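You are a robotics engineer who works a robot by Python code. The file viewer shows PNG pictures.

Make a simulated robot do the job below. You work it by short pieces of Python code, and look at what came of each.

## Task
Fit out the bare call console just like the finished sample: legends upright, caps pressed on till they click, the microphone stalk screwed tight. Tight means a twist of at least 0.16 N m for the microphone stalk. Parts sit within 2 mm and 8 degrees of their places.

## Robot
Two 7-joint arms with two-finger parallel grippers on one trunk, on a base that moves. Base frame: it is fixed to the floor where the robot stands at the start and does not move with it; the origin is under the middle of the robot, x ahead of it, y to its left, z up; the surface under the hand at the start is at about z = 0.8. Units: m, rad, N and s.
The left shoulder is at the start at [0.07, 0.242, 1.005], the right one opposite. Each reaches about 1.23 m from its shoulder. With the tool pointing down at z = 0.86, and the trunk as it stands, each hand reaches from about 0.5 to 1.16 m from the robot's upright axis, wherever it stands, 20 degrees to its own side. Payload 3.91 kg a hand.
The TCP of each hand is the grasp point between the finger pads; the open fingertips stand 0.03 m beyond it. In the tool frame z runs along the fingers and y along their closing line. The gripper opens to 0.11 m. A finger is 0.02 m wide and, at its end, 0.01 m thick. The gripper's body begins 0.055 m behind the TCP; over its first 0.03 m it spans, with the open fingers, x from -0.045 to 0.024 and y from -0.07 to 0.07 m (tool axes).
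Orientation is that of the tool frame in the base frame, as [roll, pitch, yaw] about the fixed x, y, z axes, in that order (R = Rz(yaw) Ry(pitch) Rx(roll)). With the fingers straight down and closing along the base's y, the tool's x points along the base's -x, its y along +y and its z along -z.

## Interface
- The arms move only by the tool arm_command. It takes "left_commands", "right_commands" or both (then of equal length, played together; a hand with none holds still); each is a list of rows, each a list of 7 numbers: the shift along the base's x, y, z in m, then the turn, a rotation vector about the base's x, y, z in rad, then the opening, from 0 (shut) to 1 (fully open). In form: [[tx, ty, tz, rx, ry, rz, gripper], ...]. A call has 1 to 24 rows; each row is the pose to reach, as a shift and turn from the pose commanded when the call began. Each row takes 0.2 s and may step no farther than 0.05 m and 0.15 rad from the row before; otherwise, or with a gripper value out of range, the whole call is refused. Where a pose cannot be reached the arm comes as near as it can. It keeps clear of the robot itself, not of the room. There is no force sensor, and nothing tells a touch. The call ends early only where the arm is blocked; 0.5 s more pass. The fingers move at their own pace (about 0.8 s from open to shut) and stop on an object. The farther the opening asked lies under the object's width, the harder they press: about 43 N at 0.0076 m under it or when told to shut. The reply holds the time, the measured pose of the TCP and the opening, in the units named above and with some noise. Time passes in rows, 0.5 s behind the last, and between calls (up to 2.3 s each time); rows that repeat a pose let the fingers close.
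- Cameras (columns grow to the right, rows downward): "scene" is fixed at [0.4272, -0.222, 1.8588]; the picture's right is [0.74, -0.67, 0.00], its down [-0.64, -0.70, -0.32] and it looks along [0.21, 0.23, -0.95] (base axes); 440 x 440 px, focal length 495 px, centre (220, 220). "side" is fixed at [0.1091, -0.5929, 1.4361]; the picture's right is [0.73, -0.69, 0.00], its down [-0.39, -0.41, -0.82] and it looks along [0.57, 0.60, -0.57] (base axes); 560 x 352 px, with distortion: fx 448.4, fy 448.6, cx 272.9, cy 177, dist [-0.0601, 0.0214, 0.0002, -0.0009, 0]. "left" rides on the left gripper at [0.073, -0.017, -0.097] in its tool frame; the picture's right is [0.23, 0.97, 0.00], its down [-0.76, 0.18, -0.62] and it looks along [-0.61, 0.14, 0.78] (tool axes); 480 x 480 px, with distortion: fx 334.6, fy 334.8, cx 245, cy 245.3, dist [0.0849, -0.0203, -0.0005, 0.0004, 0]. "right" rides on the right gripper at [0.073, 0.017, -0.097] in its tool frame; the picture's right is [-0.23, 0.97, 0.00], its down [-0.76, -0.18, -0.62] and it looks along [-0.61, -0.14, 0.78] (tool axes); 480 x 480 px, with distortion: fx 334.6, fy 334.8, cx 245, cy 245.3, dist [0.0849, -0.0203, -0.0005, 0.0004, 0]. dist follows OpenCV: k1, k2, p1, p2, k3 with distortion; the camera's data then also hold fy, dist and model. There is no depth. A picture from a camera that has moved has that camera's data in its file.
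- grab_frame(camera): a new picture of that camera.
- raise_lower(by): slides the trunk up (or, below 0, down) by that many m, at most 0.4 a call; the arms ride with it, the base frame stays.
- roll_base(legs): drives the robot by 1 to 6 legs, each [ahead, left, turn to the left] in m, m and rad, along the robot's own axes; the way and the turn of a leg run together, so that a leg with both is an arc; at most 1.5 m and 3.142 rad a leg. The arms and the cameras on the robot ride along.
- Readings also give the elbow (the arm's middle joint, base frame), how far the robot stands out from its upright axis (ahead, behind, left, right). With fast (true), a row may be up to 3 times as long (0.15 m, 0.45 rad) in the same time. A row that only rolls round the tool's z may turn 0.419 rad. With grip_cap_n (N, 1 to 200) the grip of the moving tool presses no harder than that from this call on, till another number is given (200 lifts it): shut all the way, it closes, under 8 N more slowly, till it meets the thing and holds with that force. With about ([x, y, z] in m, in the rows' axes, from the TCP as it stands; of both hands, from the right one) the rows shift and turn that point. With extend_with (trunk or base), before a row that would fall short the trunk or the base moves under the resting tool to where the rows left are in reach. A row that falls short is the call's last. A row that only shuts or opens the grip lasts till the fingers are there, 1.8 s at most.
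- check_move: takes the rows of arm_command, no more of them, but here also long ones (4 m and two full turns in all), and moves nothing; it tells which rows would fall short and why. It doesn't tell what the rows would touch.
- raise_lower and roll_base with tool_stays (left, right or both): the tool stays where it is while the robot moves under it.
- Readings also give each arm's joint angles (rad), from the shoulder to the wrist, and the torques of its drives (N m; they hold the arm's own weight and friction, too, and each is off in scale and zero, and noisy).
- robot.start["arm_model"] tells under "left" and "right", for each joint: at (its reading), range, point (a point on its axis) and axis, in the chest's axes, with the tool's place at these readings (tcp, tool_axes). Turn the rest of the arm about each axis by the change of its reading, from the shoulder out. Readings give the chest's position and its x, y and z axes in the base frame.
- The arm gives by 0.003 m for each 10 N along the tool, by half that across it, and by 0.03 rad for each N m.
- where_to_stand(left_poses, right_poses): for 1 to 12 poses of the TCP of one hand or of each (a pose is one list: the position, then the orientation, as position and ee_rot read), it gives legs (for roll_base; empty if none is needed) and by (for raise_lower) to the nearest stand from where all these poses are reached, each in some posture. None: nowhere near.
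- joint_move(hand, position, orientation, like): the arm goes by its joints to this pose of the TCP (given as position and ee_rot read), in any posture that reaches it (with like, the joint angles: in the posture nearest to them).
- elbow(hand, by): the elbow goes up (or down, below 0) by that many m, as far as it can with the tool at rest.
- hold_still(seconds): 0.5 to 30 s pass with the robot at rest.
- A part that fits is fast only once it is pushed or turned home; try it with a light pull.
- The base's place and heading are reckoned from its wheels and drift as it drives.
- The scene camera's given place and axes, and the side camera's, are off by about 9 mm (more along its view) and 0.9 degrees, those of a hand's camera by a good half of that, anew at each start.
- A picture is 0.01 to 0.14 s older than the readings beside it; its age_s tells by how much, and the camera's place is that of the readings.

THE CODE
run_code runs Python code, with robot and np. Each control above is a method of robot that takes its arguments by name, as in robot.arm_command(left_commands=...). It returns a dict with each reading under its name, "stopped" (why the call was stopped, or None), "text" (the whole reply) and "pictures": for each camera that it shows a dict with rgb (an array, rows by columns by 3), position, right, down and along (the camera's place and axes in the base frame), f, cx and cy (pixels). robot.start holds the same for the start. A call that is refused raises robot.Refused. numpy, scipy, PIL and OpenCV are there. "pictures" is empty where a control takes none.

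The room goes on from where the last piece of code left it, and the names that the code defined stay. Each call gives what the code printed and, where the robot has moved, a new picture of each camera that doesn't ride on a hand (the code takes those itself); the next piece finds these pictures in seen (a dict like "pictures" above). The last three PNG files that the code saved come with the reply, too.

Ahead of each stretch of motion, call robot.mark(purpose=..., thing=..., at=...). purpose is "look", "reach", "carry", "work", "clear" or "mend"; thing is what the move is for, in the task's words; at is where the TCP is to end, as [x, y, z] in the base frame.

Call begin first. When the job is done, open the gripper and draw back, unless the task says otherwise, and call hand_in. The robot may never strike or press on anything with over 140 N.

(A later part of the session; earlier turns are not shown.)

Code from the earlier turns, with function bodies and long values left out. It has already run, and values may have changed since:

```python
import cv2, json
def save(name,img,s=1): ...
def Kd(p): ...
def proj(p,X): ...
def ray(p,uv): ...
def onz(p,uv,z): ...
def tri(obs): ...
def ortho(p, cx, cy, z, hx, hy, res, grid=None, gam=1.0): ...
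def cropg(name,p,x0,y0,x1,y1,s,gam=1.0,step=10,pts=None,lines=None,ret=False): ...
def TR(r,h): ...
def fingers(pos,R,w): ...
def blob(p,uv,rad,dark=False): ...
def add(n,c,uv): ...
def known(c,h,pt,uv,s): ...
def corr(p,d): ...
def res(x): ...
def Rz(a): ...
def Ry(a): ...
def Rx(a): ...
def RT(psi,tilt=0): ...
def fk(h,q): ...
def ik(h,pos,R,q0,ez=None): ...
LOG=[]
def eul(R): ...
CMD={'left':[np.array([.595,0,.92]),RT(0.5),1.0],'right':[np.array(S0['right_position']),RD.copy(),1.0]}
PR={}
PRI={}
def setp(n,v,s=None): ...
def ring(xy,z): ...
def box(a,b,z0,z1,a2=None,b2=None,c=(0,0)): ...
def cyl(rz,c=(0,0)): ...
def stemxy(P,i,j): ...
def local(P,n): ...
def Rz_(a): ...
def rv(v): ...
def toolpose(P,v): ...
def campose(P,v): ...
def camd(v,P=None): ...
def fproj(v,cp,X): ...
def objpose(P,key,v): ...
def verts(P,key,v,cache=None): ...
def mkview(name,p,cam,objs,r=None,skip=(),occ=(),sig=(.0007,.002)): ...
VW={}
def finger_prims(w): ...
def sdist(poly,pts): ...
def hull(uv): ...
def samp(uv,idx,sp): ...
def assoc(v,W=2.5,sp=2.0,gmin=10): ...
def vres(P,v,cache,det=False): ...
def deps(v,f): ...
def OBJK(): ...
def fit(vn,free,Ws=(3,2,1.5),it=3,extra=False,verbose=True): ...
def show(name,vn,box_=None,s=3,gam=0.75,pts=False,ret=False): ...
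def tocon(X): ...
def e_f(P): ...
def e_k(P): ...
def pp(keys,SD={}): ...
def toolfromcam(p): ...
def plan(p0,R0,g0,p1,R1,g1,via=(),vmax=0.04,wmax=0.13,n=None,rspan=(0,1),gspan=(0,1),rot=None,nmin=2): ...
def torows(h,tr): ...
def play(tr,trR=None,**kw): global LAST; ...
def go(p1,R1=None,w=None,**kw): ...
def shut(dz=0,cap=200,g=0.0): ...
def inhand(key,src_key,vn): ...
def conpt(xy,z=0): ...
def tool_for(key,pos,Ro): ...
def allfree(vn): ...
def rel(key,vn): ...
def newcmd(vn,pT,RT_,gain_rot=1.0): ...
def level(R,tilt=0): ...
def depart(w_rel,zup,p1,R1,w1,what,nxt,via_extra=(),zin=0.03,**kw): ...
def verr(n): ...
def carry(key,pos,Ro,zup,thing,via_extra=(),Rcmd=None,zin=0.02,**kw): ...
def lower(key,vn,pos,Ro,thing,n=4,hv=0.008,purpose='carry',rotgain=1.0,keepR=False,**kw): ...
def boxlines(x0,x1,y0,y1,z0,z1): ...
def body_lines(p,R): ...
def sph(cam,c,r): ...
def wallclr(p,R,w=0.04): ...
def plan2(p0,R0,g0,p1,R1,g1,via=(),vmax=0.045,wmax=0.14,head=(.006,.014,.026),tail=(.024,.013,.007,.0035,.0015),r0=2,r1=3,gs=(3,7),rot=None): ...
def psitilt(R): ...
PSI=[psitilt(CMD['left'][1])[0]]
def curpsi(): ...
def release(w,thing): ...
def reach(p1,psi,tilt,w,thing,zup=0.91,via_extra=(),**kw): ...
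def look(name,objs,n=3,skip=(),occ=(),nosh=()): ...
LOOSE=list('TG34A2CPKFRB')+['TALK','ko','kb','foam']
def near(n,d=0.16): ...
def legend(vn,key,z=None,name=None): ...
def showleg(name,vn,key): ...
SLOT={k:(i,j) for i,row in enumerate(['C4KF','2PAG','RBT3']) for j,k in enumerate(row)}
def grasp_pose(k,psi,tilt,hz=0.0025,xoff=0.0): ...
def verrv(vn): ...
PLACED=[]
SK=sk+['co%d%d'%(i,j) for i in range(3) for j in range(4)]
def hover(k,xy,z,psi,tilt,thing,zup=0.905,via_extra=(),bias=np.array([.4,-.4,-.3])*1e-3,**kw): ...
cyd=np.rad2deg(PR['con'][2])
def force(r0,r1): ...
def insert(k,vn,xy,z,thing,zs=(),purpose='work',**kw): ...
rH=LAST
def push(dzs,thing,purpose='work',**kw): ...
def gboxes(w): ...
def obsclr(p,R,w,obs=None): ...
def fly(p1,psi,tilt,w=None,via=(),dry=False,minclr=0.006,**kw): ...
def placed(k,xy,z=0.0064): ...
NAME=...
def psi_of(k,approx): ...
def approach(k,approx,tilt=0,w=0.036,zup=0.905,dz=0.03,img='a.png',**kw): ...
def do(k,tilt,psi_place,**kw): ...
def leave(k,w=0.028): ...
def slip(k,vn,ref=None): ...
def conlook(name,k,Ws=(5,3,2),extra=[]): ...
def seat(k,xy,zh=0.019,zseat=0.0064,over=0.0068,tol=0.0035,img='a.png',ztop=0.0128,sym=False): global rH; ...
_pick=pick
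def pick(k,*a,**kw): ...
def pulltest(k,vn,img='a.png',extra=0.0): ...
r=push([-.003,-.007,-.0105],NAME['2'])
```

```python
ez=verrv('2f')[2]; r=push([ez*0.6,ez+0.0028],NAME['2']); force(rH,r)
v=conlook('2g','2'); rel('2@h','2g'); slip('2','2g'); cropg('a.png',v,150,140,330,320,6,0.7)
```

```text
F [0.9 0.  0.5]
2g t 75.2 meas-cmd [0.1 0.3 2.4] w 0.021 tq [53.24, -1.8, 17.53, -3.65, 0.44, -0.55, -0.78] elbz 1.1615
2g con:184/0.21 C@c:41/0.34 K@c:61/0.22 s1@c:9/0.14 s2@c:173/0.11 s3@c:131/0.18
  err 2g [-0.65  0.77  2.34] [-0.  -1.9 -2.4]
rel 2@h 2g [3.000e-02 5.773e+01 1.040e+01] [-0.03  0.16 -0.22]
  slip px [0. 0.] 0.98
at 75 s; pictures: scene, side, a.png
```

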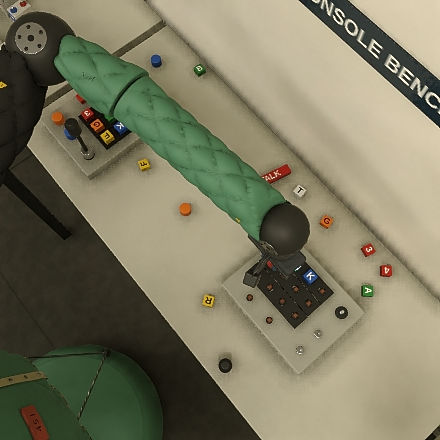

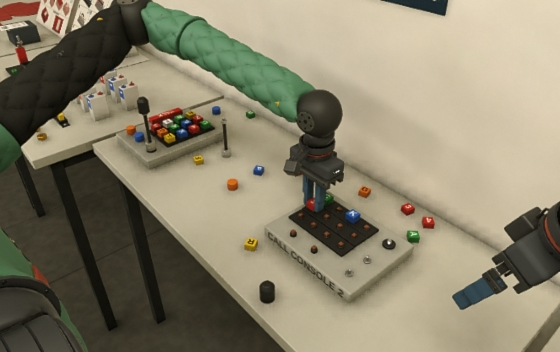

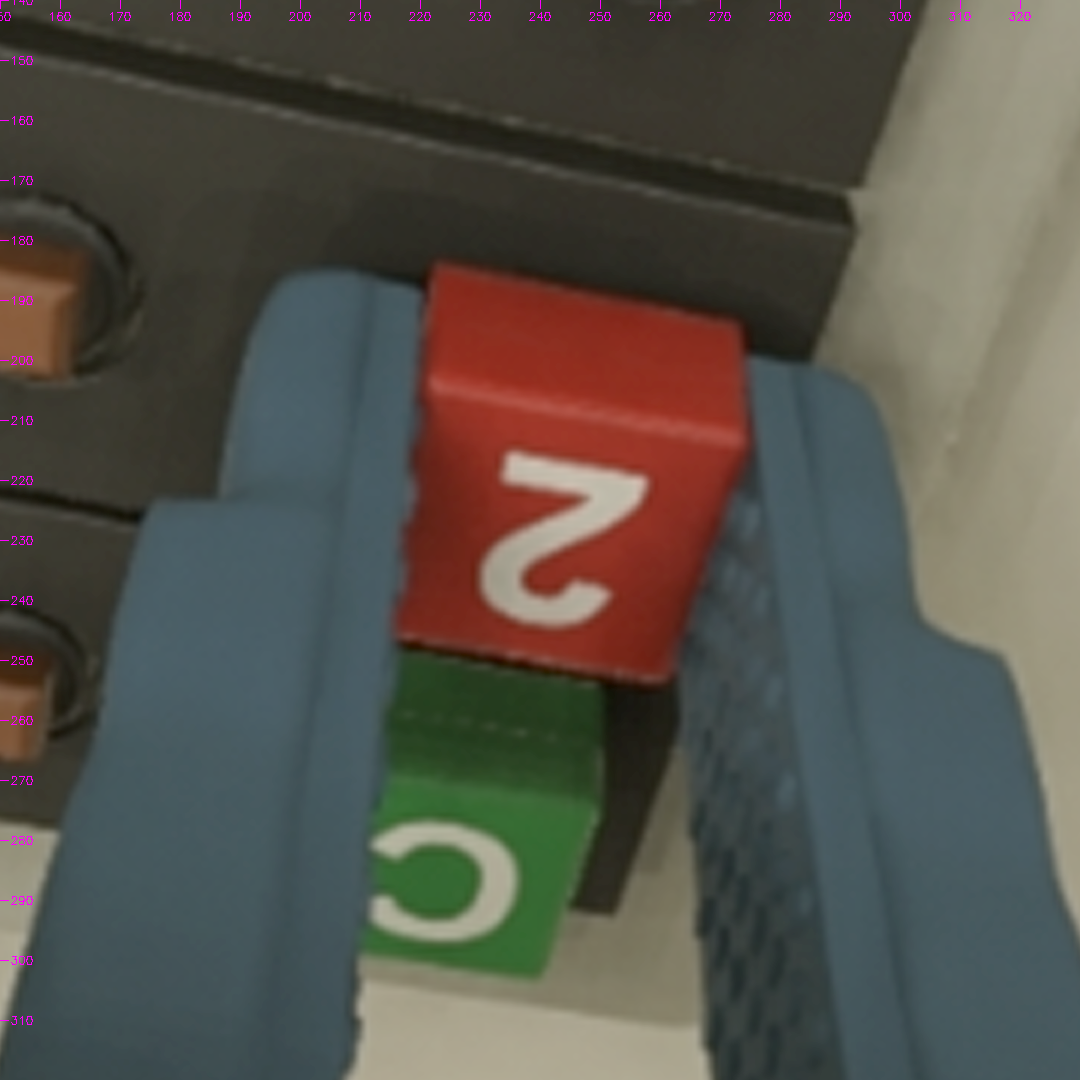

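```python
v=conlook('2h','2'); rel('2@h','2h'); p,R=toolfromcam(dict(v,position=v['p0'])); print((p-CMD['left'][0])*1e3)
for r in LOG[-7:]: print(r['t'],r['left_position'],r['chest position'],r['chest axes'][2],r['trunk travel left (down, up)'],r['left_joint angles'],r['stopped'])
print(LOG[-2]['text']); print(LOG[-1]['text'])
```

```text
2h t 75.2 meas-cmd [0.1 0.3 2.4] w 0.021 tq [53.24, -1.8, 17.53, -3.65, 0.44, -0.55, -0.78] elbz 1.1615
2h con:184/0.21 C@c:41/0.32 K@c:58/0.22 s1@c:9/0.12 s2@c:173/0.11 s3@c:128/0.18
  err 2h [-0.65  0.76  2.34] [-0.  -1.9 -2.4]
rel 2@h 2h [3.000e-02 5.773e+01 1.041e+01] [-0.03  0.16 -0.22]
[1.16445375e-03 5.05404599e-01 3.22107529e+00]
64.5 [0.7605, -0.0454, 0.8619] [0.0087, -0.0039, 1.004] [0.0081, -0.0041, 1.0] [-0.45, 0.49] [2.005, 0.342, -2.03, 1.707, -1.189, 1.227, -0.185] None
66.6 [0.7612, -0.0454, 0.8324] [0.0086, -0.0039, 1.004] [0.0081, -0.0041, 1.0] [-0.45, 0.49] [1.976, 0.332, -2.046, 1.705, -1.22, 1.206, -0.173] None
70.9 [0.6754, -0.1158, 0.883] [0.0079, -0.0033, 1.005] [0.0079, -0.0044, 1.0] [-0.45, 0.49] [1.902, 0.309, -1.806, 1.822, -1.3, 1.365, -1.752] None
72.4 [0.6757, -0.1151, 0.8693] [0.0073, -0.0035, 1.0042] [0.0069, -0.0042, 1.0] [-0.45, 0.49] [1.892, 0.305, -1.824, 1.822, -1.318, 1.346, -1.751] None
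73.5 [0.6756, -0.1161, 0.8708] [0.0091, -0.0058, 1.0037] [0.0088, -0.0046, 1.0] [-0.45, 0.49] [1.895, 0.307, -1.819, 1.827, -1.316, 1.349, -1.745] None
74.3 [0.6759, -0.1147, 0.8694] [0.008, -0.0044, 1.0045] [0.007, -0.0043, 1.0] [-0.45, 0.49] [1.888, 0.307, -1.82, 1.824, -1.321, 1.349, -1.747] None
75.2 [0.676, -0.1146, 0.8736] [0.0064, -0.0032, 1.0042] [0.0076, -0.0043, 1.0] [-0.45, 0.49] [1.894, 0.311, -1.813, 1.826, -1.312, 1.356, -1.749] None
t: 74.3
left_position: [0.6759, -0.1147, 0.8694]
left_ee_rot: [-3.138, 0.004, 3.083]
left_grip_width: 0.021
left_joint angles: [1.888, 0.307, -1.82, 1.824, -1.321, 1.349, -1.747]
left_joint torques: [43.36, -3.11, 8.62, -0.02, 0.69, -0.81, -0.68]
left_elbow: [0.5733, 0.3712, 1.1621]
right_position: [0.578, -0.5173, 1.0223]
right_ee_rot: [3.138, 0.438, -1.781]
right_grip_width: 0.1099
right_joint angles: [-0.145, 1.651, 0.48, 1.993, 2.119, -1.552, -0.845]
right_joint torques: [18.34, 55.05, 13.76, -4.43, 0.46, 0.14, -0.29]
right_elbow: [0.1104, -0.7782, 1.0605]
left joints allow a turn about the tool's z of: [1.222, -5.236]
trunk travel left (down, up): [-0.45, 0.49]
robot x, y, heading: [0.002, 0.0026, 0.004]
stands out: [0.724, 0.27, 0.444, 0.868]
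chest position: [0.008, -0.0044, 1.0045]
chest axes: [[1.0, 0.0, -0.007], [0.0, 1.0, 0.0043], [0.007, -0.0043, 1.0]]
t: 75.2
left_position: [0.676, -0.1146, 0.8736]
left_ee_rot: [-3.141, 0.002, 3.082]
left_grip_width: 0.021
left_joint angles: [1.894, 0.311, -1.813, 1.826, -1.312, 1.356, -1.749]
left_joint torques: [53.24, -1.8, 17.53, -3.65, 0.44, -0.55, -0.78]
left_elbow: [0.5715, 0.3731, 1.1615]
right_position: [0.5776, -0.5179, 1.023]
right_ee_rot: [3.138, 0.438, -1.779]
right_grip_width: 0.1099
right_joint angles: [-0.143, 1.651, 0.482, 1.995, 2.117, -1.553, -0.843]
right_joint torques: [17.85, 54.44, 13.56, -4.55, 0.36, 0.14, -0.28]
right_elbow: [0.112, -0.7812, 1.0602]
left joints allow a turn about the tool's z of: [1.222, -5.236]
trunk travel left (down, up): [-0.45, 0.49]
robot x, y, heading: [0.002, 0.0026, 0.004]
stands out: [0.724, 0.27, 0.446, 0.868]
chest position: [0.0064, -0.0032, 1.0042]
chest axes: [[1.0, 0.0001, -0.0076], [0.0, 1.0, 0.0043], [0.0076, -0.0043, 1.0]]
at 75 s; pictures: none, as the robot has not moved
```

```python
del VW['2h']
for n in['2a','2b']:
    VW[n]['objs']=list(dict.fromkeys(VW[n]['objs']+['C@c','s1@c','s3@c'])); VW[n]['nosh']={'s1@c','s3@c'}; VW[n]['occ']=[]
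vn=['2a','2b','Ca','Cb','Ka','Kb','s1a','s1b','l0','s1e','s1f']
fr=['v:'+n for n in vn]+['2','2@g','C','C@g','K','K@g','T','TALK','P','ko','F']
SD=fit(vn,fr,Ws=(4,3,2))
for k in 'CK2':
    verr(k+'a'); verr(k+'b'); v=VW[k+'b']; p,R=toolpose(PR,v); po,Ro=objpose(PR,k+'@g',v); print(k,(R.T@(po-p)*1e3).round(2),SD['v:'+k+'b'][2]*1e3,'used',(PR[k+'@h'][:3]*1e3).round(2))
show('a.png','2b')
save('b.png',np.hstack([cropg('',VW[n],205,170,295,265,5.5,0.6,ret=True) for n in['Cb','Kb','2b']]))
```

```text
2a 2:88/0.23 T:76/0.16 P:16/0.19 TALK:116/0.22 C@c:49/0.38 s1@c:41/0.08 s3@c:13/0.26
2b 2@g:43/0.06 T:48/0.19 TALK:128/0.40 C@c:7/2.10
Ca C:86/0.24 P:39/0.23 K:29/0.09 TALK:161/0.26
Cb C@g:46/0.23 TALK:138/0.11
Ka K:85/0.16 P:29/0.15 F:26/0.33 ko:96/0.16
Kb K@g:44/0.19 P:44/0.20 ko:113/0.21
s1a 2:46/0.17 C:47/0.27 P:46/0.13 K:20/0.10 TALK:52/0.18 s1@old:364/0.11 s2:102/0.13 ko:39/0.14 con:21/0.15
s1b C:38/0.18 K:38/0.08 s1:342/0.10 s2:34/0.13 ko:65/0.12
l0 T:29/0.25 2:34/0.12 P:25/0.39 TALK:104/0.28 s3:200/0.11 kb:39/0.09 B:15/0.09
s1e s1@h:417/0.12 con:354/0.18 G:47/0.22 T:42/0.22 R:32/0.20
s1f s1@h:239/0.10 con:362/0.18 G:37/0.16 T:23/0.78 R:15/0.14
  err Ca [ 1.22  0.41 -1.13] [-1.7  1.4  0.3]
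  err Cb [ 0.71  0.97 -0.51] [2.3 4.5 3.7]
C [ 0.76 -0.11 34.95] 0.16488007823523704 used [ 0.92 -0.05 34.91]
  err Ka [1.16 0.29 0.51] [-3.9  0.2 -3.3]
  err Kb [ 1.22 -1.1   1.1 ] [0.2 3.9 0.4]
K [-1.24 -0.07 35.95] 0.13253752302920715 used [-1.48 -0.04 35.98]
  err 2a [ 0.05  0.21 -0.28] [-5.5  0.6  0.9]
  err 2b [ 0.76 -1.22  0.3 ] [ 5.1  1.5 -1.8]
2 [-1.6   0.68 35.27] 0.14160640895313156 used [-1.97  0.   35.82]
at 75 s; pictures: a.png, b.png
```

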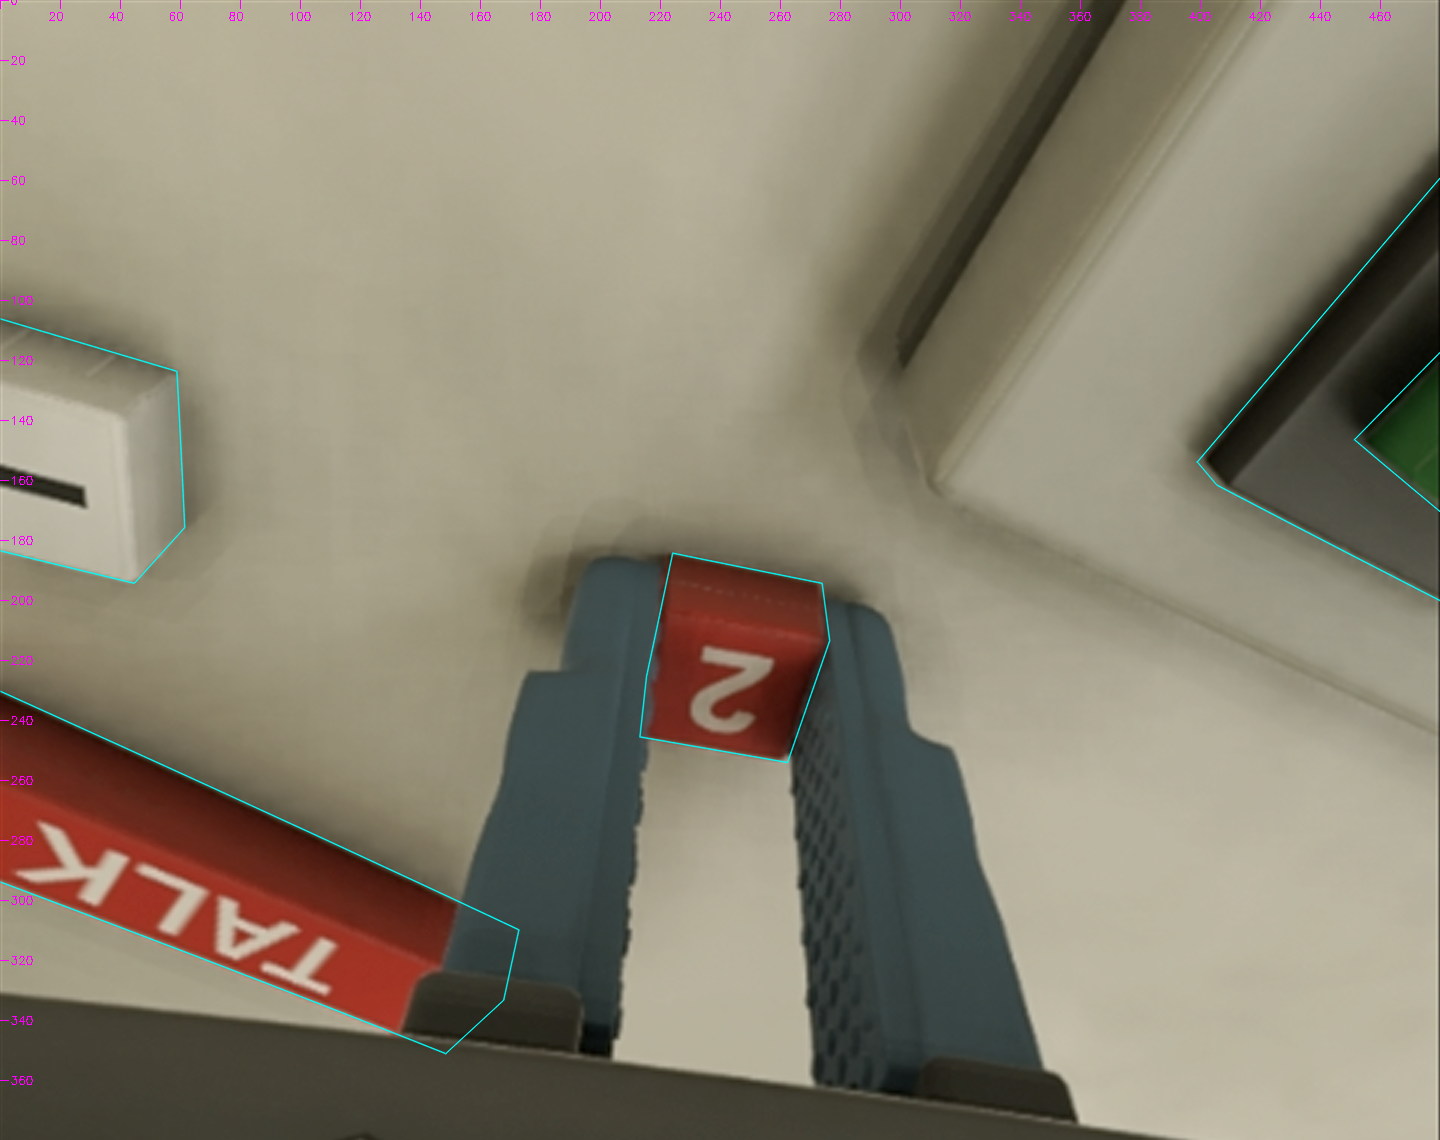

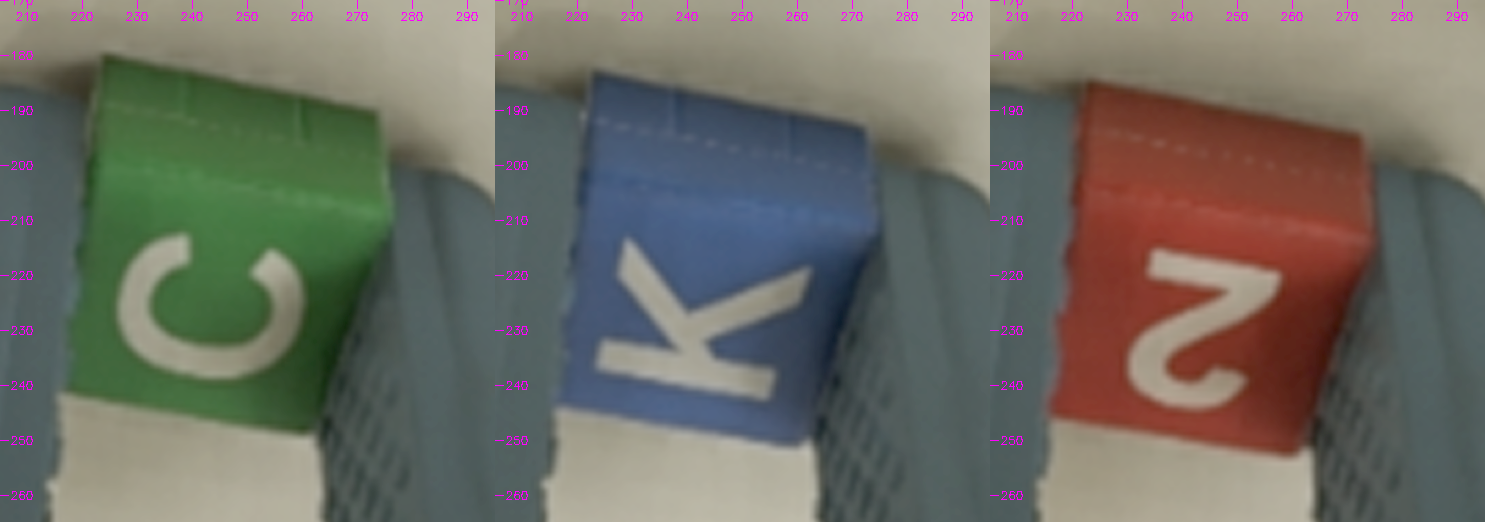

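```python
PR['2@h'][:3]=[-.0013,0,.0347]; rel('2@h','2f'); rel('2@h','2g'); xy=stemxy(PR,*SLOT['2'])
p0,R0,g0=CMD['left']; base=VW['2f']['cmd'][0]+verrv('2f')*[0,0,1]+[-.0002,0,0]   # command at which the cap just sits in its seat
def togo(ps,thing,purpose='work',**kw):
    p0,R0,g0=CMD['left']; robot.mark(purpose=purpose,thing=thing,at=np.array(ps[-1]).tolist()); return play([(np.array(p,float),R0,g0) for p in ps],**kw)
r=togo([base+[0,0,d] for d in(.0015,0,-.001)],NAME['2'],'mend'); force(rH,r)
v=conlook('2i','2'); rel('2@h','2i')
r=togo([base+[0,0,d] for d in(-.003,-.005,-.007)],NAME['2'],'mend'); force(rH,r)
v=conlook('2j','2',Ws=(7,4,2)); rel('2@h','2j')
```

```text
rel 2@h 2f [ 0.21 57.05  6.39] [-0.12 -0.04 -0.24]
rel 2@h 2g [-0.64 57.73 11.52] [-0.03  0.16 -0.22]
  F [ 1.4 -1.2  4.6]
2i t 76.0 meas-cmd [-0.3 -0.7  2.2] w 0.021 tq [51.44, -1.4, 14.64, -2.7, 0.59, -0.4, -0.7] elbz 1.161
2i con:181/0.19 C@c:42/0.25 K@c:65/0.23 s1@c:6/0.17 s2@c:180/0.10 s3@c:101/0.18
  err 2i [-0.09 -0.26  2.14] [-0.4 -2.4 -2.9]
rel 2@h 2i [-0.21 56.71  7.53] [-0.04  0.13 -0.25]
  F [ 4.2  1.4 12.9]
2j t 76.8 meas-cmd [-0.  -0.1  5.9] w 0.021 tq [45.8, -4.62, 11.66, 0.31, 1.13, -0.84, -0.68] elbz 1.161
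2j con:203/0.19 C@c:35/0.23 K@c:68/0.28 s1@c:7/0.25 s2@c:178/0.10 s3@c:114/0.18
  err 2j [0.27 0.03 7.  ] [-0.1 -4.8 -2.8]
rel 2@h 2j [ 0.22 57.04  6.39] [-0.02 -0.01 -0.24]
at 77 s; pictures: scene, side
```

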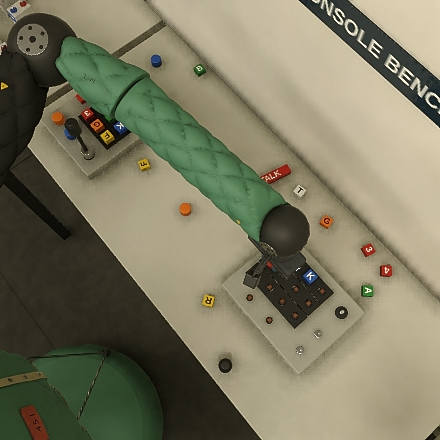

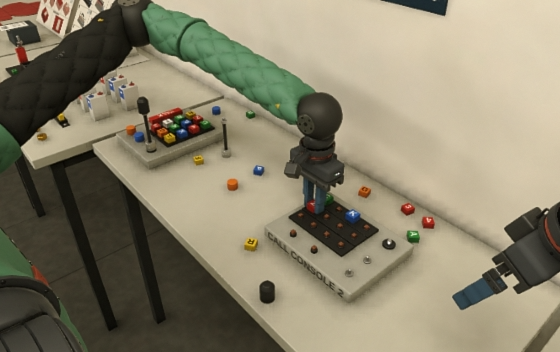

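```python
r=togo([base+[0,0,d] for d in(-.005,-.0035,-.002)],NAME['2']); force(rH,r)
v=conlook('2k','2'); rel('2@h','2k')
for r in LOG[-9:]:
    p=fk('left',r['left_joint angles'])[0]; print(r['t'],(p*1e3).round(1),r['left_position'],r['chest position'],r['chest axes'][2],r['left_joint torques'])
```

```text
F [2.4 1.  3.1]
2k t 77.6 meas-cmd [-0.1  0.2  2.3] w 0.021 tq [52.13, -1.95, 16.35, -1.65, 0.71, -0.94, -0.71] elbz 1.1645
2k con:202/0.17 C@c:35/0.23 K@c:68/0.25 s1@c:6/0.22 s2@c:179/0.11 s3@c:119/0.18
  err 2k [0.32 0.   2.02] [ 0.6 -3.2 -3.2]
rel 2@h 2k [ 0.22 57.04  6.41] [ 0.01  0.09 -0.26]
66.6 [755.4 -43.4 841.2] [0.7612, -0.0454, 0.8324] [0.0086, -0.0039, 1.004] [0.0081, -0.0041, 1.0] [56.58, -2.08, 16.58, -4.83, 0.25, -0.53, -0.83]
70.9 [ 667.9 -112.8  889.6] [0.6754, -0.1158, 0.883] [0.0079, -0.0033, 1.005] [0.0079, -0.0044, 1.0] [54.65, -1.27, 17.23, -3.78, 0.22, -0.68, -0.77]
72.4 [ 670.3 -112.8  874.2] [0.6757, -0.1151, 0.8693] [0.0073, -0.0035, 1.0042] [0.0069, -0.0042, 1.0] [46.26, -3.14, 11.52, -0.77, 0.86, -0.43, -0.79]
73.5 [ 668.  -112.8  878. ] [0.6756, -0.1161, 0.8708] [0.0091, -0.0058, 1.0037] [0.0088, -0.0046, 1.0] [52.59, -0.43, 16.38, -2.15, 1.0, -0.51, -0.7]
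74.3 [ 669.6 -112.4  873.7] [0.6759, -0.1147, 0.8694] [0.008, -0.0044, 1.0045] [0.007, -0.0043, 1.0] [43.36, -3.11, 8.62, -0.02, 0.69, -0.81, -0.68]
75.2 [ 668.4 -111.2  881. ] [0.676, -0.1146, 0.8736] [0.0064, -0.0032, 1.0042] [0.0076, -0.0043, 1.0] [53.24, -1.8, 17.53, -3.65, 0.44, -0.55, -0.78]
76.0 [ 668.7 -113.2  876.2] [0.6752, -0.1158, 0.8698] [0.0066, -0.0033, 1.0043] [0.0078, -0.0043, 1.0] [51.44, -1.4, 14.64, -2.7, 0.59, -0.4, -0.7]
76.8 [ 669.6 -112.5  874.6] [0.6753, -0.1148, 0.8685] [0.006, -0.003, 1.0044] [0.0073, -0.0041, 1.0] [45.8, -4.62, 11.66, 0.31, 1.13, -0.84, -0.68]
77.6 [ 668.8 -112.4  875.9] [0.6754, -0.1149, 0.8685] [0.0083, -0.0048, 1.0028] [0.0076, -0.0043, 1.0] [52.13, -1.95, 16.35, -1.65, 0.71, -0.94, -0.71]
at 78 s; pictures: scene, side
```

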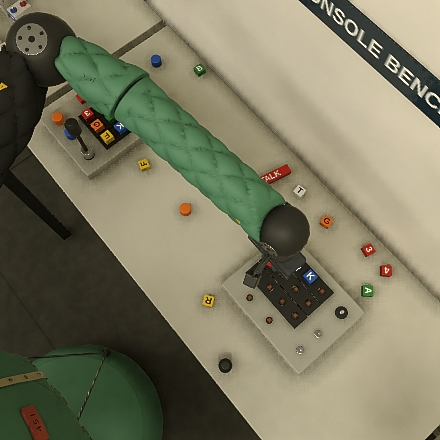

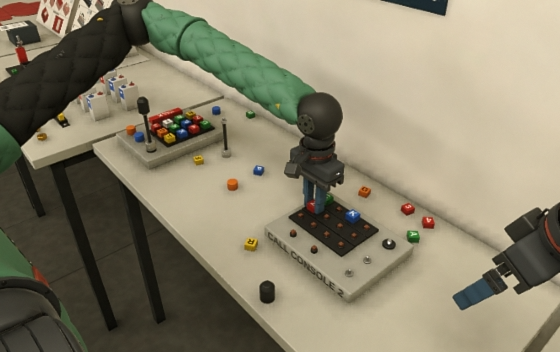

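```python
r=togo([base+[0,0,d] for d in(-.0008,.0003)],NAME['2']); force(rH,r)
v=conlook('2l','2'); rel('2@h','2l')
```

```text
F [ 2.  -1.9 -1.7]
2l t 78.2 meas-cmd [-0.1  0.3 -0.1] w 0.021 tq [54.38, -0.14, 17.92, -3.5, 0.76, -0.22, -0.71] elbz 1.1645
2l con:203/0.18 C@c:34/0.19 K@c:68/0.25 s1@c:6/0.22 s2@c:178/0.11 s3@c:119/0.19
  err 2l [ 0.33  0.04 -0.29] [-0.2 -3.1 -3.4]
rel 2@h 2l [ 0.22 57.05  6.39] [-0.03  0.09 -0.28]
at 78 s; pictures: scene, side
```

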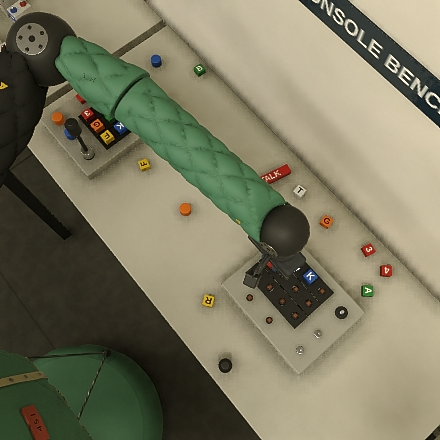

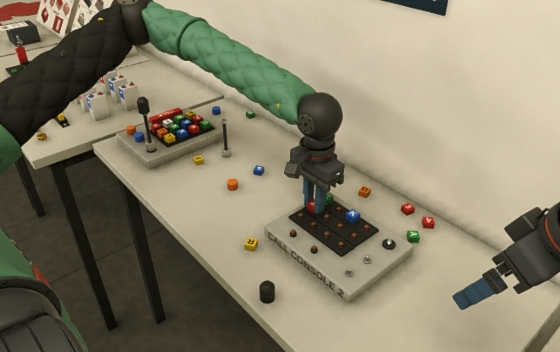

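```python
def pulltest(k,vn,img='a.png',pull=0.0011):
    ez=verrv(vn)[2]-verrv(k+'c')[2]*0.5; e,_=rel(k+'@h',vn)
    r=push([ez*0.5,ez*0.9,ez+pull],NAME[k]); F=force(rH,r)
    v=conlook(k+'e',k); e2,a=rel(k+'@h',k+'e'); show(img,k+'e',s=2); s=slip(k,k+'e')
    if abs(e2[2]-e[2])>0.0003: raise RuntimeError('came up')
    print(k,'HOLDS')
def pick(k,vn,psi,tilt,thing,w=0.032,wobj=0.0215,cap=200,hz=0.0025,xoff=0.0,n=5):
    pT,R=grasp_pose(k,psi,tilt,hz,xoff); p1=pT-verrv(vn)*[0.5,0.5,0.3]
    robot.mark(purpose='reach',thing=thing,at=p1.tolist())
    p0,R0,g0=CMD['left']; tr=plan(p0,R0,g0,p1,R,w/0.11,n=n,via=[p1+(p0-p1)*[0.1,0.1,0.6]],rspan=(0,0.6))
    r=play(tr+[(p1,R,0.0)],grip_cap_n=cap); PSI[0]=psi
    assert wobj-0.004<r['left_grip_width']<wobj+0.001,r['left_grip_width']
    setp(k+'@g',PR[k],[.004,.004,.1][:len(PR[k])]); nb=near(k)
    for q in nb+[k]: setp(q,PR[q],[.0005,.0005,.02][:len(PR[q])])
    v=look(k+'b',[k+'@g']+nb); v['s']=1.3; VW[vn]['s']=1.3
    fit([vn,k+'b'],['v:'+vn,'v:'+k+'b',k+'@g',k]+nb,Ws=(5,3,2)); verr(k+'b'); inhand(k+'@h',k+'@g',k+'b')
    PR[k+'@h'][1]=0; PRI[k+'@h'][0][1]=0; LOOSE.remove(k); return v
def seat(k,xy,zh=0.019,zseat=0.0064,over=0.007,tol=0.0035,img='a.png',ztop=0.0128,sym=False):
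    global rH
    rH=LAST; v=conlook(k+'c',k); e,a=rel(k+'@h',k+'c')
    ok=np.hypot(*(e[:2]-xy))<tol and abs(e[2]-zh)<0.004 and (sym or abs(np.rad2deg(a[2]))<2.5) and np.abs(a[:2]).max()<0.04 and slip(k,k+'c')<0.8
    if not ok: show(img,k+'c'); raise RuntimeError('hover is off')
    r=insert(k,k+'c',xy,zseat-over,NAME[k],zs=(ztop+.0035,ztop+.0007,ztop-.002,zseat+.001,zseat-over/2)); F=force(rH,r)
    v=conlook(k+'d',k,Ws=(7,4,2)); e,a=rel(k+'@h',k+'d')
    if not(-0.0017<e[2]-zseat<0.0012) or slip(k,k+'d')>1.2: show(img,k+'d'); raise RuntimeError('not home')
    pulltest(k,k+'d',img)
def leave(k,w=0.028):
    xy=stemxy(PR,*SLOT[k]) if k in SLOT else SPOT[k]
    release(w,NAME[k]); placed(k,xy); v=conlook(k+'z',None); SD=fit([k+'z'],['v:'+k+'z',k+'@c'],Ws=(2,),verbose=False)
    print('  ',k,'seated at',((PR[k+'@c'][:3]-[xy[0],xy[1],0])*1e3).round(2),'yaw',np.rad2deg(PR[k+'@c'][5]).round(1))
leave('2'); approach('T',5,tilt=8)
```

```text
2z t 79.0 meas-cmd [-0.6  0.6  1.1] w 0.0282 tq [53.56, -0.65, 17.67, -4.23, 0.37, -0.63, -0.68] elbz 1.1645
2z con:176/0.21 C@c:44/0.26 K@c:62/0.20 2@c:79/0.64 s1@c:19/0.25 s2@c:181/0.11 s3@c:106/0.16
  err 2z [-0.27  0.46  0.19] [-0.3 -2.  -3.1]
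   2 seated at [-0.51 -0.18  7.53] yaw -0.3
  grasp clr 0.017 0.2249
  rows 12 wall 0.017 obst 0.2261
Ta t 81.8 meas-cmd [-0.3  0.7 -0.2] w 0.0357 tq [58.96, -2.34, 17.97, -3.9, 0.13, -0.72, -0.6] elbz 1.1486
Ta T:78/0.24 G:73/0.12 TALK:172/0.07
  err Ta [-1.08  0.5   0.55] [ 0.2  0.6 -4.1]
  moved [-0.1 -0.1 -6.4]
at 82 s; pictures: scene, side, a.png
```

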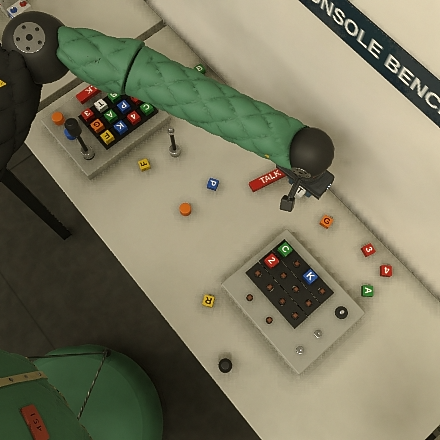

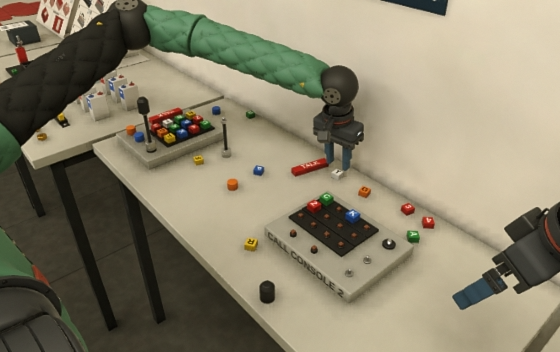

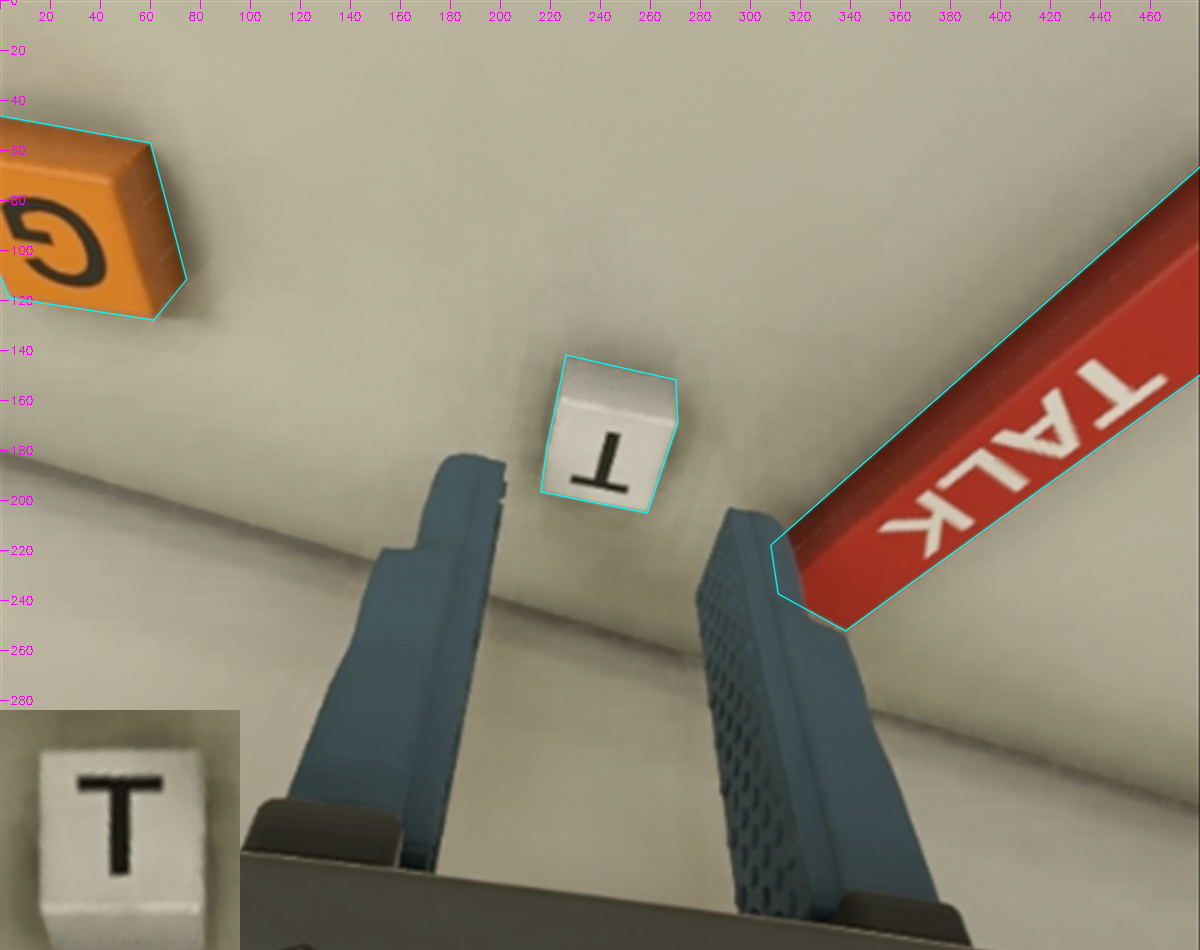

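```python
def toprect(vn,xy,z=0.021,h=0.009,n=180):
    v=VW[vn]; p,R=objpose(PR,'con',v); g=np.linspace(h,-h,n); X,Y=np.meshgrid(g+xy[0],g+xy[1],indexing='ij')
    uv=fproj(v,campose(PR,v),p+np.c_[X.ravel(),Y.ravel(),np.full(X.size,z)]@R.T).reshape(n,n,2).astype(np.float32)
    a=cv2.remap(v['f32'].mean(2),uv[...,0],uv[...,1],cv2.INTER_CUBIC); return cv2.GaussianBlur(a,(0,0),2)-cv2.GaussianBlur(a,(0,0),14)
def legshift(xy,va,vb,z=0.021):
    m=cv2.matchTemplate(toprect(vb,xy,z,0.0105,211),toprect(va,xy,z,0.008,161),cv2.TM_CCOEFF_NORMED); _,q,_,l=cv2.minMaxLoc(m)
    d=-(np.array(l[::-1])-25)*0.1; print('  legend shift mm',va,vb,d.round(2),round(q,2)); return d
xy=stemxy(PR,*SLOT['2'])
legshift(xy,'2l','2z'); legshift(xy,'2l','2i'); legshift(xy,'2l','2j')
legshift(stemxy(PR,*SLOT['K']),'Ke','2z'); legshift(stemxy(PR,*SLOT['C']),'Ch','2z')
PR['2@c'][:3]=[xy[0],xy[1],0.0064]
def leave(k,w=0.028):
    xy=stemxy(PR,*SLOT[k]) if k in SLOT else SPOT[k]
    release(w,NAME[k]); v=conlook(k+'z',k); placed(k,xy); d=legshift(xy,k+'e',k+'z'); assert np.abs(d).max()<0.35
```

```text
legend shift mm 2l 2z [0. 0.] 0.99
  legend shift mm 2l 2i [ 0.4 -0.2] 0.99
  legend shift mm 2l 2j [0. 0.] 0.99
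  legend shift mm Ke 2z [ 0.9 -0.9] 0.97
  legend shift mm Ch 2z [ 0.9 -0.2] 0.96
at 82 s; pictures: none, as the robot has not moved
```

```python
do('T',8,cyd)
```

```text
Tb t 83.5 meas-cmd [ 0.1 -0.5 -1.3] w 0.0213 tq [59.28, -2.25, 17.79, -3.77, 0.19, -0.72, -0.63] elbz 1.1318
Ta T:77/0.23 G:73/0.18 TALK:171/0.07
Tb T@g:44/0.23 G:48/0.16 TALK:153/0.24
  err Tb [-0.54  0.43 -1.1 ] [4.2 4.2 2.8]
T@h [-0.25  0.26 35.1 ] [[-0.991, -0.0, -0.135], [-0.001, 1.0, 0.005], [0.135, 0.005, -0.991]]
  legend after turn 0.11
  rows 14 wall 0.0168 obst 0.2254
Tc t 86.6 meas-cmd [ 0.1 -0.2  0.2] w 0.0213 tq [51.97, 1.13, 17.19, -3.78, 0.12, -0.64, -0.76] elbz 1.1929
Tc con:308/0.25 C@c:6/1.34 K@c:13/0.10 2@c:33/0.39 s1@c:20/0.21 s2@c:233/0.09 s3@c:85/3.14
  err Tc [-0.04  0.81  0.52] [ 4.   3.1 -1.4]
rel T@h Tc [-38.62 -17.69  19.8 ] [-0.05 -0.03 -0.13]
  slip px [0. 0.] 0.98
  F [ 2.1 -1.2 15.9]
Td t 88.0 meas-cmd [0.3 0.4 7.2] w 0.0213 tq [42.6, -0.94, 9.22, 0.05, 1.1, -0.5, -0.67] elbz 1.1833
Td con:322/0.24 C@c:8/1.54 K@c:15/0.19 2@c:33/0.18 s1@c:18/0.24 s2@c:250/0.10 s3@c:55/0.47
  err Td [0.45 0.81 7.39] [ 2.4  0.9 -1.5]
rel T@h Td [-37.43 -19.02   6.28] [-0.13 -0.16 -0.14]
  slip px [0. 0.] 0.98
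rel T@h Td [-37.43 -19.02   6.28] [-0.13 -0.16 -0.14]
  F [ 1.9  4.6 -3.6]
Te t 88.8 meas-cmd [ 0.3  0.5 -1. ] w 0.0213 tq [53.93, -0.9, 20.49, -4.19, 0.57, -1.76, -0.58] elbz 1.1895
Te con:328/0.25 C@c:7/1.47 K@c:14/0.24 2@c:36/0.19 s1@c:18/0.26 s2@c:250/0.10 s3@c:57/0.47
  err Te [ 0.55  0.65 -0.82] [ 6.6  3.8 -0.8]
rel T@h Te [-37.43 -19.03   6.29] [ 0.1   0.02 -0.1 ]
  slip px [0. 0.] 0.98
T HOLDS
at 89 s; pictures: scene, side, a.png
```

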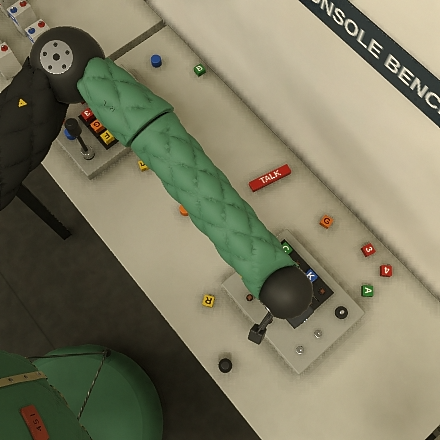

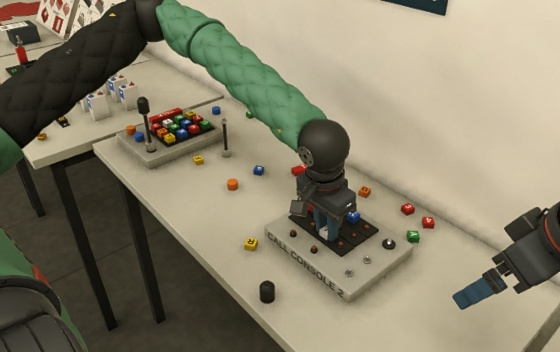

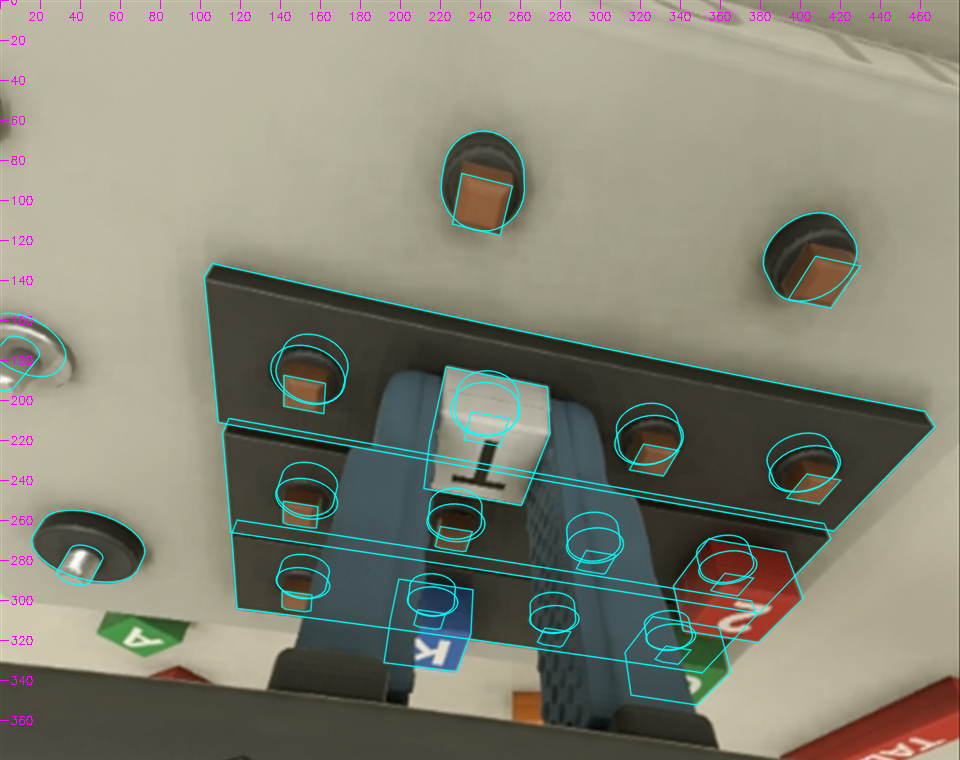

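```python
leave('T'); approach('G',11,tilt=8)
```

```text
Tz t 89.7 meas-cmd [-0.4 -1.9  1.4] w 0.0278 tq [51.69, 1.32, 16.55, -4.04, 0.21, -0.74, -0.65] elbz 1.1895
Tz con:305/0.23 K@c:25/0.22 2@c:27/0.14 s1@c:9/0.41 s2@c:246/0.10 s3@c:52/0.48
  err Tz [-0.63 -1.56  1.1 ] [-0.   3.9 -2.4]
  legend shift mm Te Tz [0.2 0. ] 0.96
  grasp clr 0.0159 0.3123
  rows 12 wall 0.0159 obst 0.3126
Ga t 92.3 meas-cmd [-0.6 -0.2  1.5] w 0.0359 tq [59.4, 0.05, 16.71, -4.35, 0.16, -0.76, -0.77] elbz 1.1506
Ga G:75/0.17 3:28/0.10
  err Ga [-1.3   0.36  0.8 ] [-0.5  2.1  1.8]
  moved [-0.8  0.3  4.7]
at 92 s; pictures: scene, side, a.png
```

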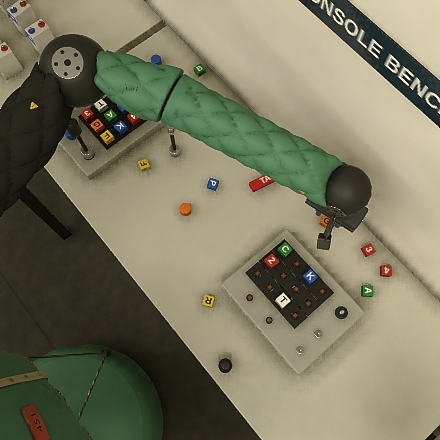

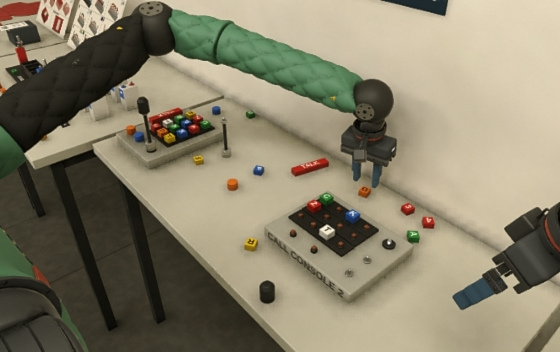

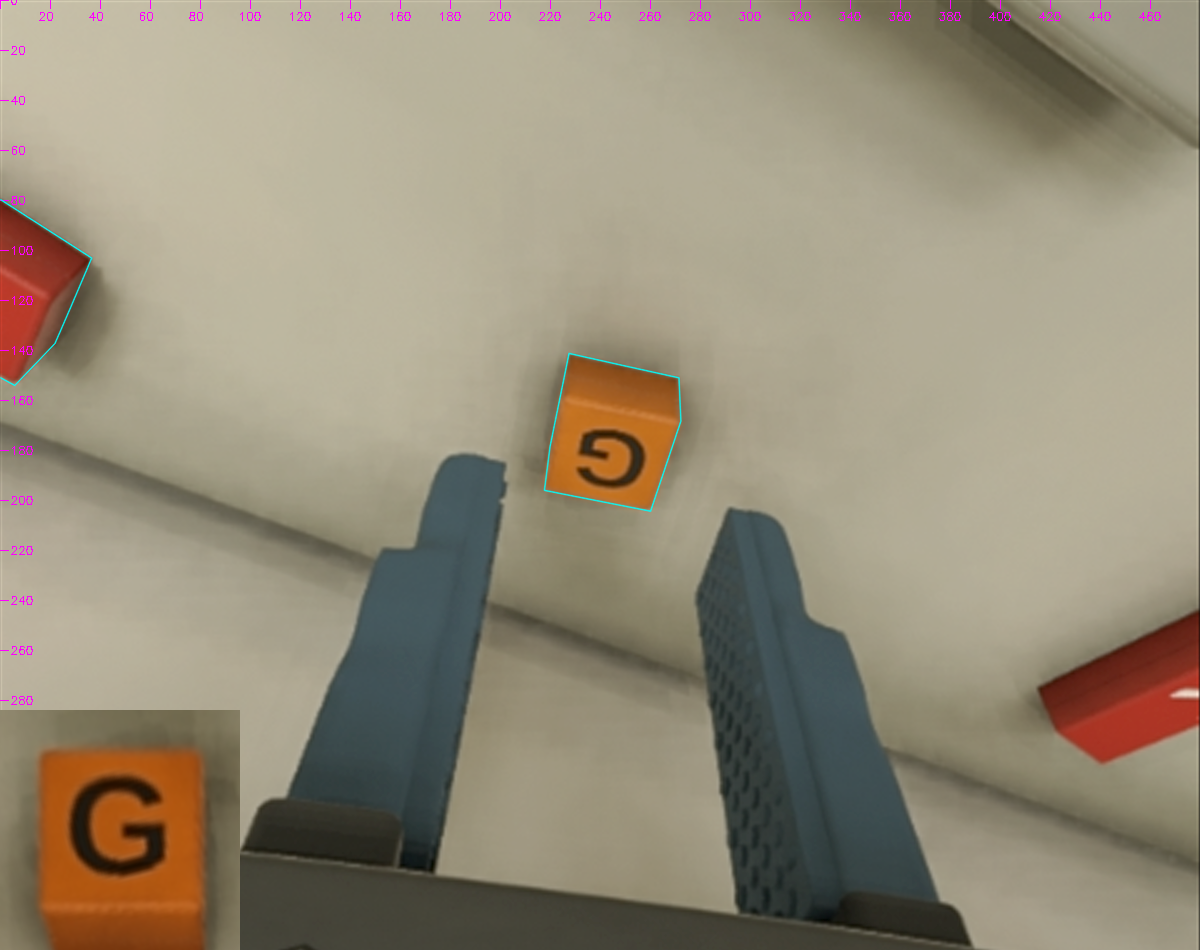

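```python
def pulltest(k,vn,img='a.png',pull=0.0011):
    ev=verrv(vn); ez=ev[2]-verrv(k+'c')[2]*0.5; e,_=rel(k+'@h',vn); p0=CMD['left'][0]
    d=np.clip(0.6*(ev[:2]+(VW[vn]['tp']-VW[vn]['cmd'][0])[:2])/2,-.001,.001)
    r=togo([p0+[d[0],d[1],z] for z in(ez*0.5,ez*0.9,ez+pull)],NAME[k]); F=force(rH,r)
    v=conlook(k+'e',k); e2,a=rel(k+'@h',k+'e'); show(img,k+'e',s=2); s=slip(k,k+'e')
    if abs(e2[2]-e[2])>0.0003: raise RuntimeError('came up')
    print(k,'HOLDS')
do('G',8,cyd)
```

```text
Gb t 94.2 meas-cmd [ 0.3 -2.  -0.2] w 0.0212 tq [59.45, 0.13, 16.86, -3.71, 0.18, -0.73, -0.68] elbz 1.1328
Ga G:74/0.17 3:27/0.13
Gb G@g:31/0.17
  err Gb [ 0.25 -1.92 -0.21] [ 0.3  5.7 -2.9]
G@h [ 0.08  0.11 35.86] [[-0.991, 0.009, -0.134], [0.009, 1.0, 0.001], [0.134, 0.0, -0.991]]
  legend after turn 0.35
  rows 12 wall 0.0158 obst 0.3124
Gc t 96.9 meas-cmd [ 0.9 -0.7 -0.8] w 0.0212 tq [53.24, 2.49, 17.75, -4.67, 0.13, -0.76, -0.78] elbz 1.1844
Gc con:214/0.27 C@c:59/0.32 2@c:24/0.33 T@c:124/0.29 s1@c:4/0.34 s2@c:172/0.12 s3@c:28/0.20
  err Gc [ 1.11 -0.17 -0.97] [-1.5  3.9 -1. ]
rel G@h Gc [  0.56 -56.79  18.31] [-0.18 -0.09  0.46]
  slip px [0. 0.] 0.98
  F [ 3.8  0.5 18.9]
Gd t 98.4 meas-cmd [ 1.3 -1.   6.4] w 0.0212 tq [42.61, -2.95, 8.39, 0.66, 1.49, -0.87, -0.79] elbz 1.1767
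Gd con:218/0.27 C@c:52/0.32 2@c:13/0.54 T@c:133/0.27 s1@c:4/0.35 s2@c:174/0.13 s3@c:12/0.28
  err Gd [ 0.76 -0.17  6.11] [-2.1 -2.6 -0.1]
rel G@h Gd [ -0.11 -57.02   6.51] [-0.2  -0.47  0.51]
  slip px [0. 0.] 0.96
rel G@h Gd [ -0.11 -57.02   6.51] [-0.2  -0.47  0.51]
  F [ 1.8 -2.  -0.8]
Ge t 99.1 meas-cmd [ 1.  -0.2 -0.8] w 0.0212 tq [53.86, 2.55, 17.56, -3.65, 0.43, -0.33, -0.65] elbz 1.1767
Ge con:217/0.28 C@c:52/0.35 2@c:14/0.24 T@c:133/0.29 s1@c:4/0.34 s2@c:174/0.12 s3@c:14/0.30
  err Ge [ 0.3   0.05 -1.55] [ 1.6  1.7 -0.4]
rel G@h Ge [ -0.11 -57.02   6.52] [ 0.   -0.21  0.49]
  slip px [0. 0.] 0.96
G HOLDS
at 99 s; pictures: scene, side, a.png
```

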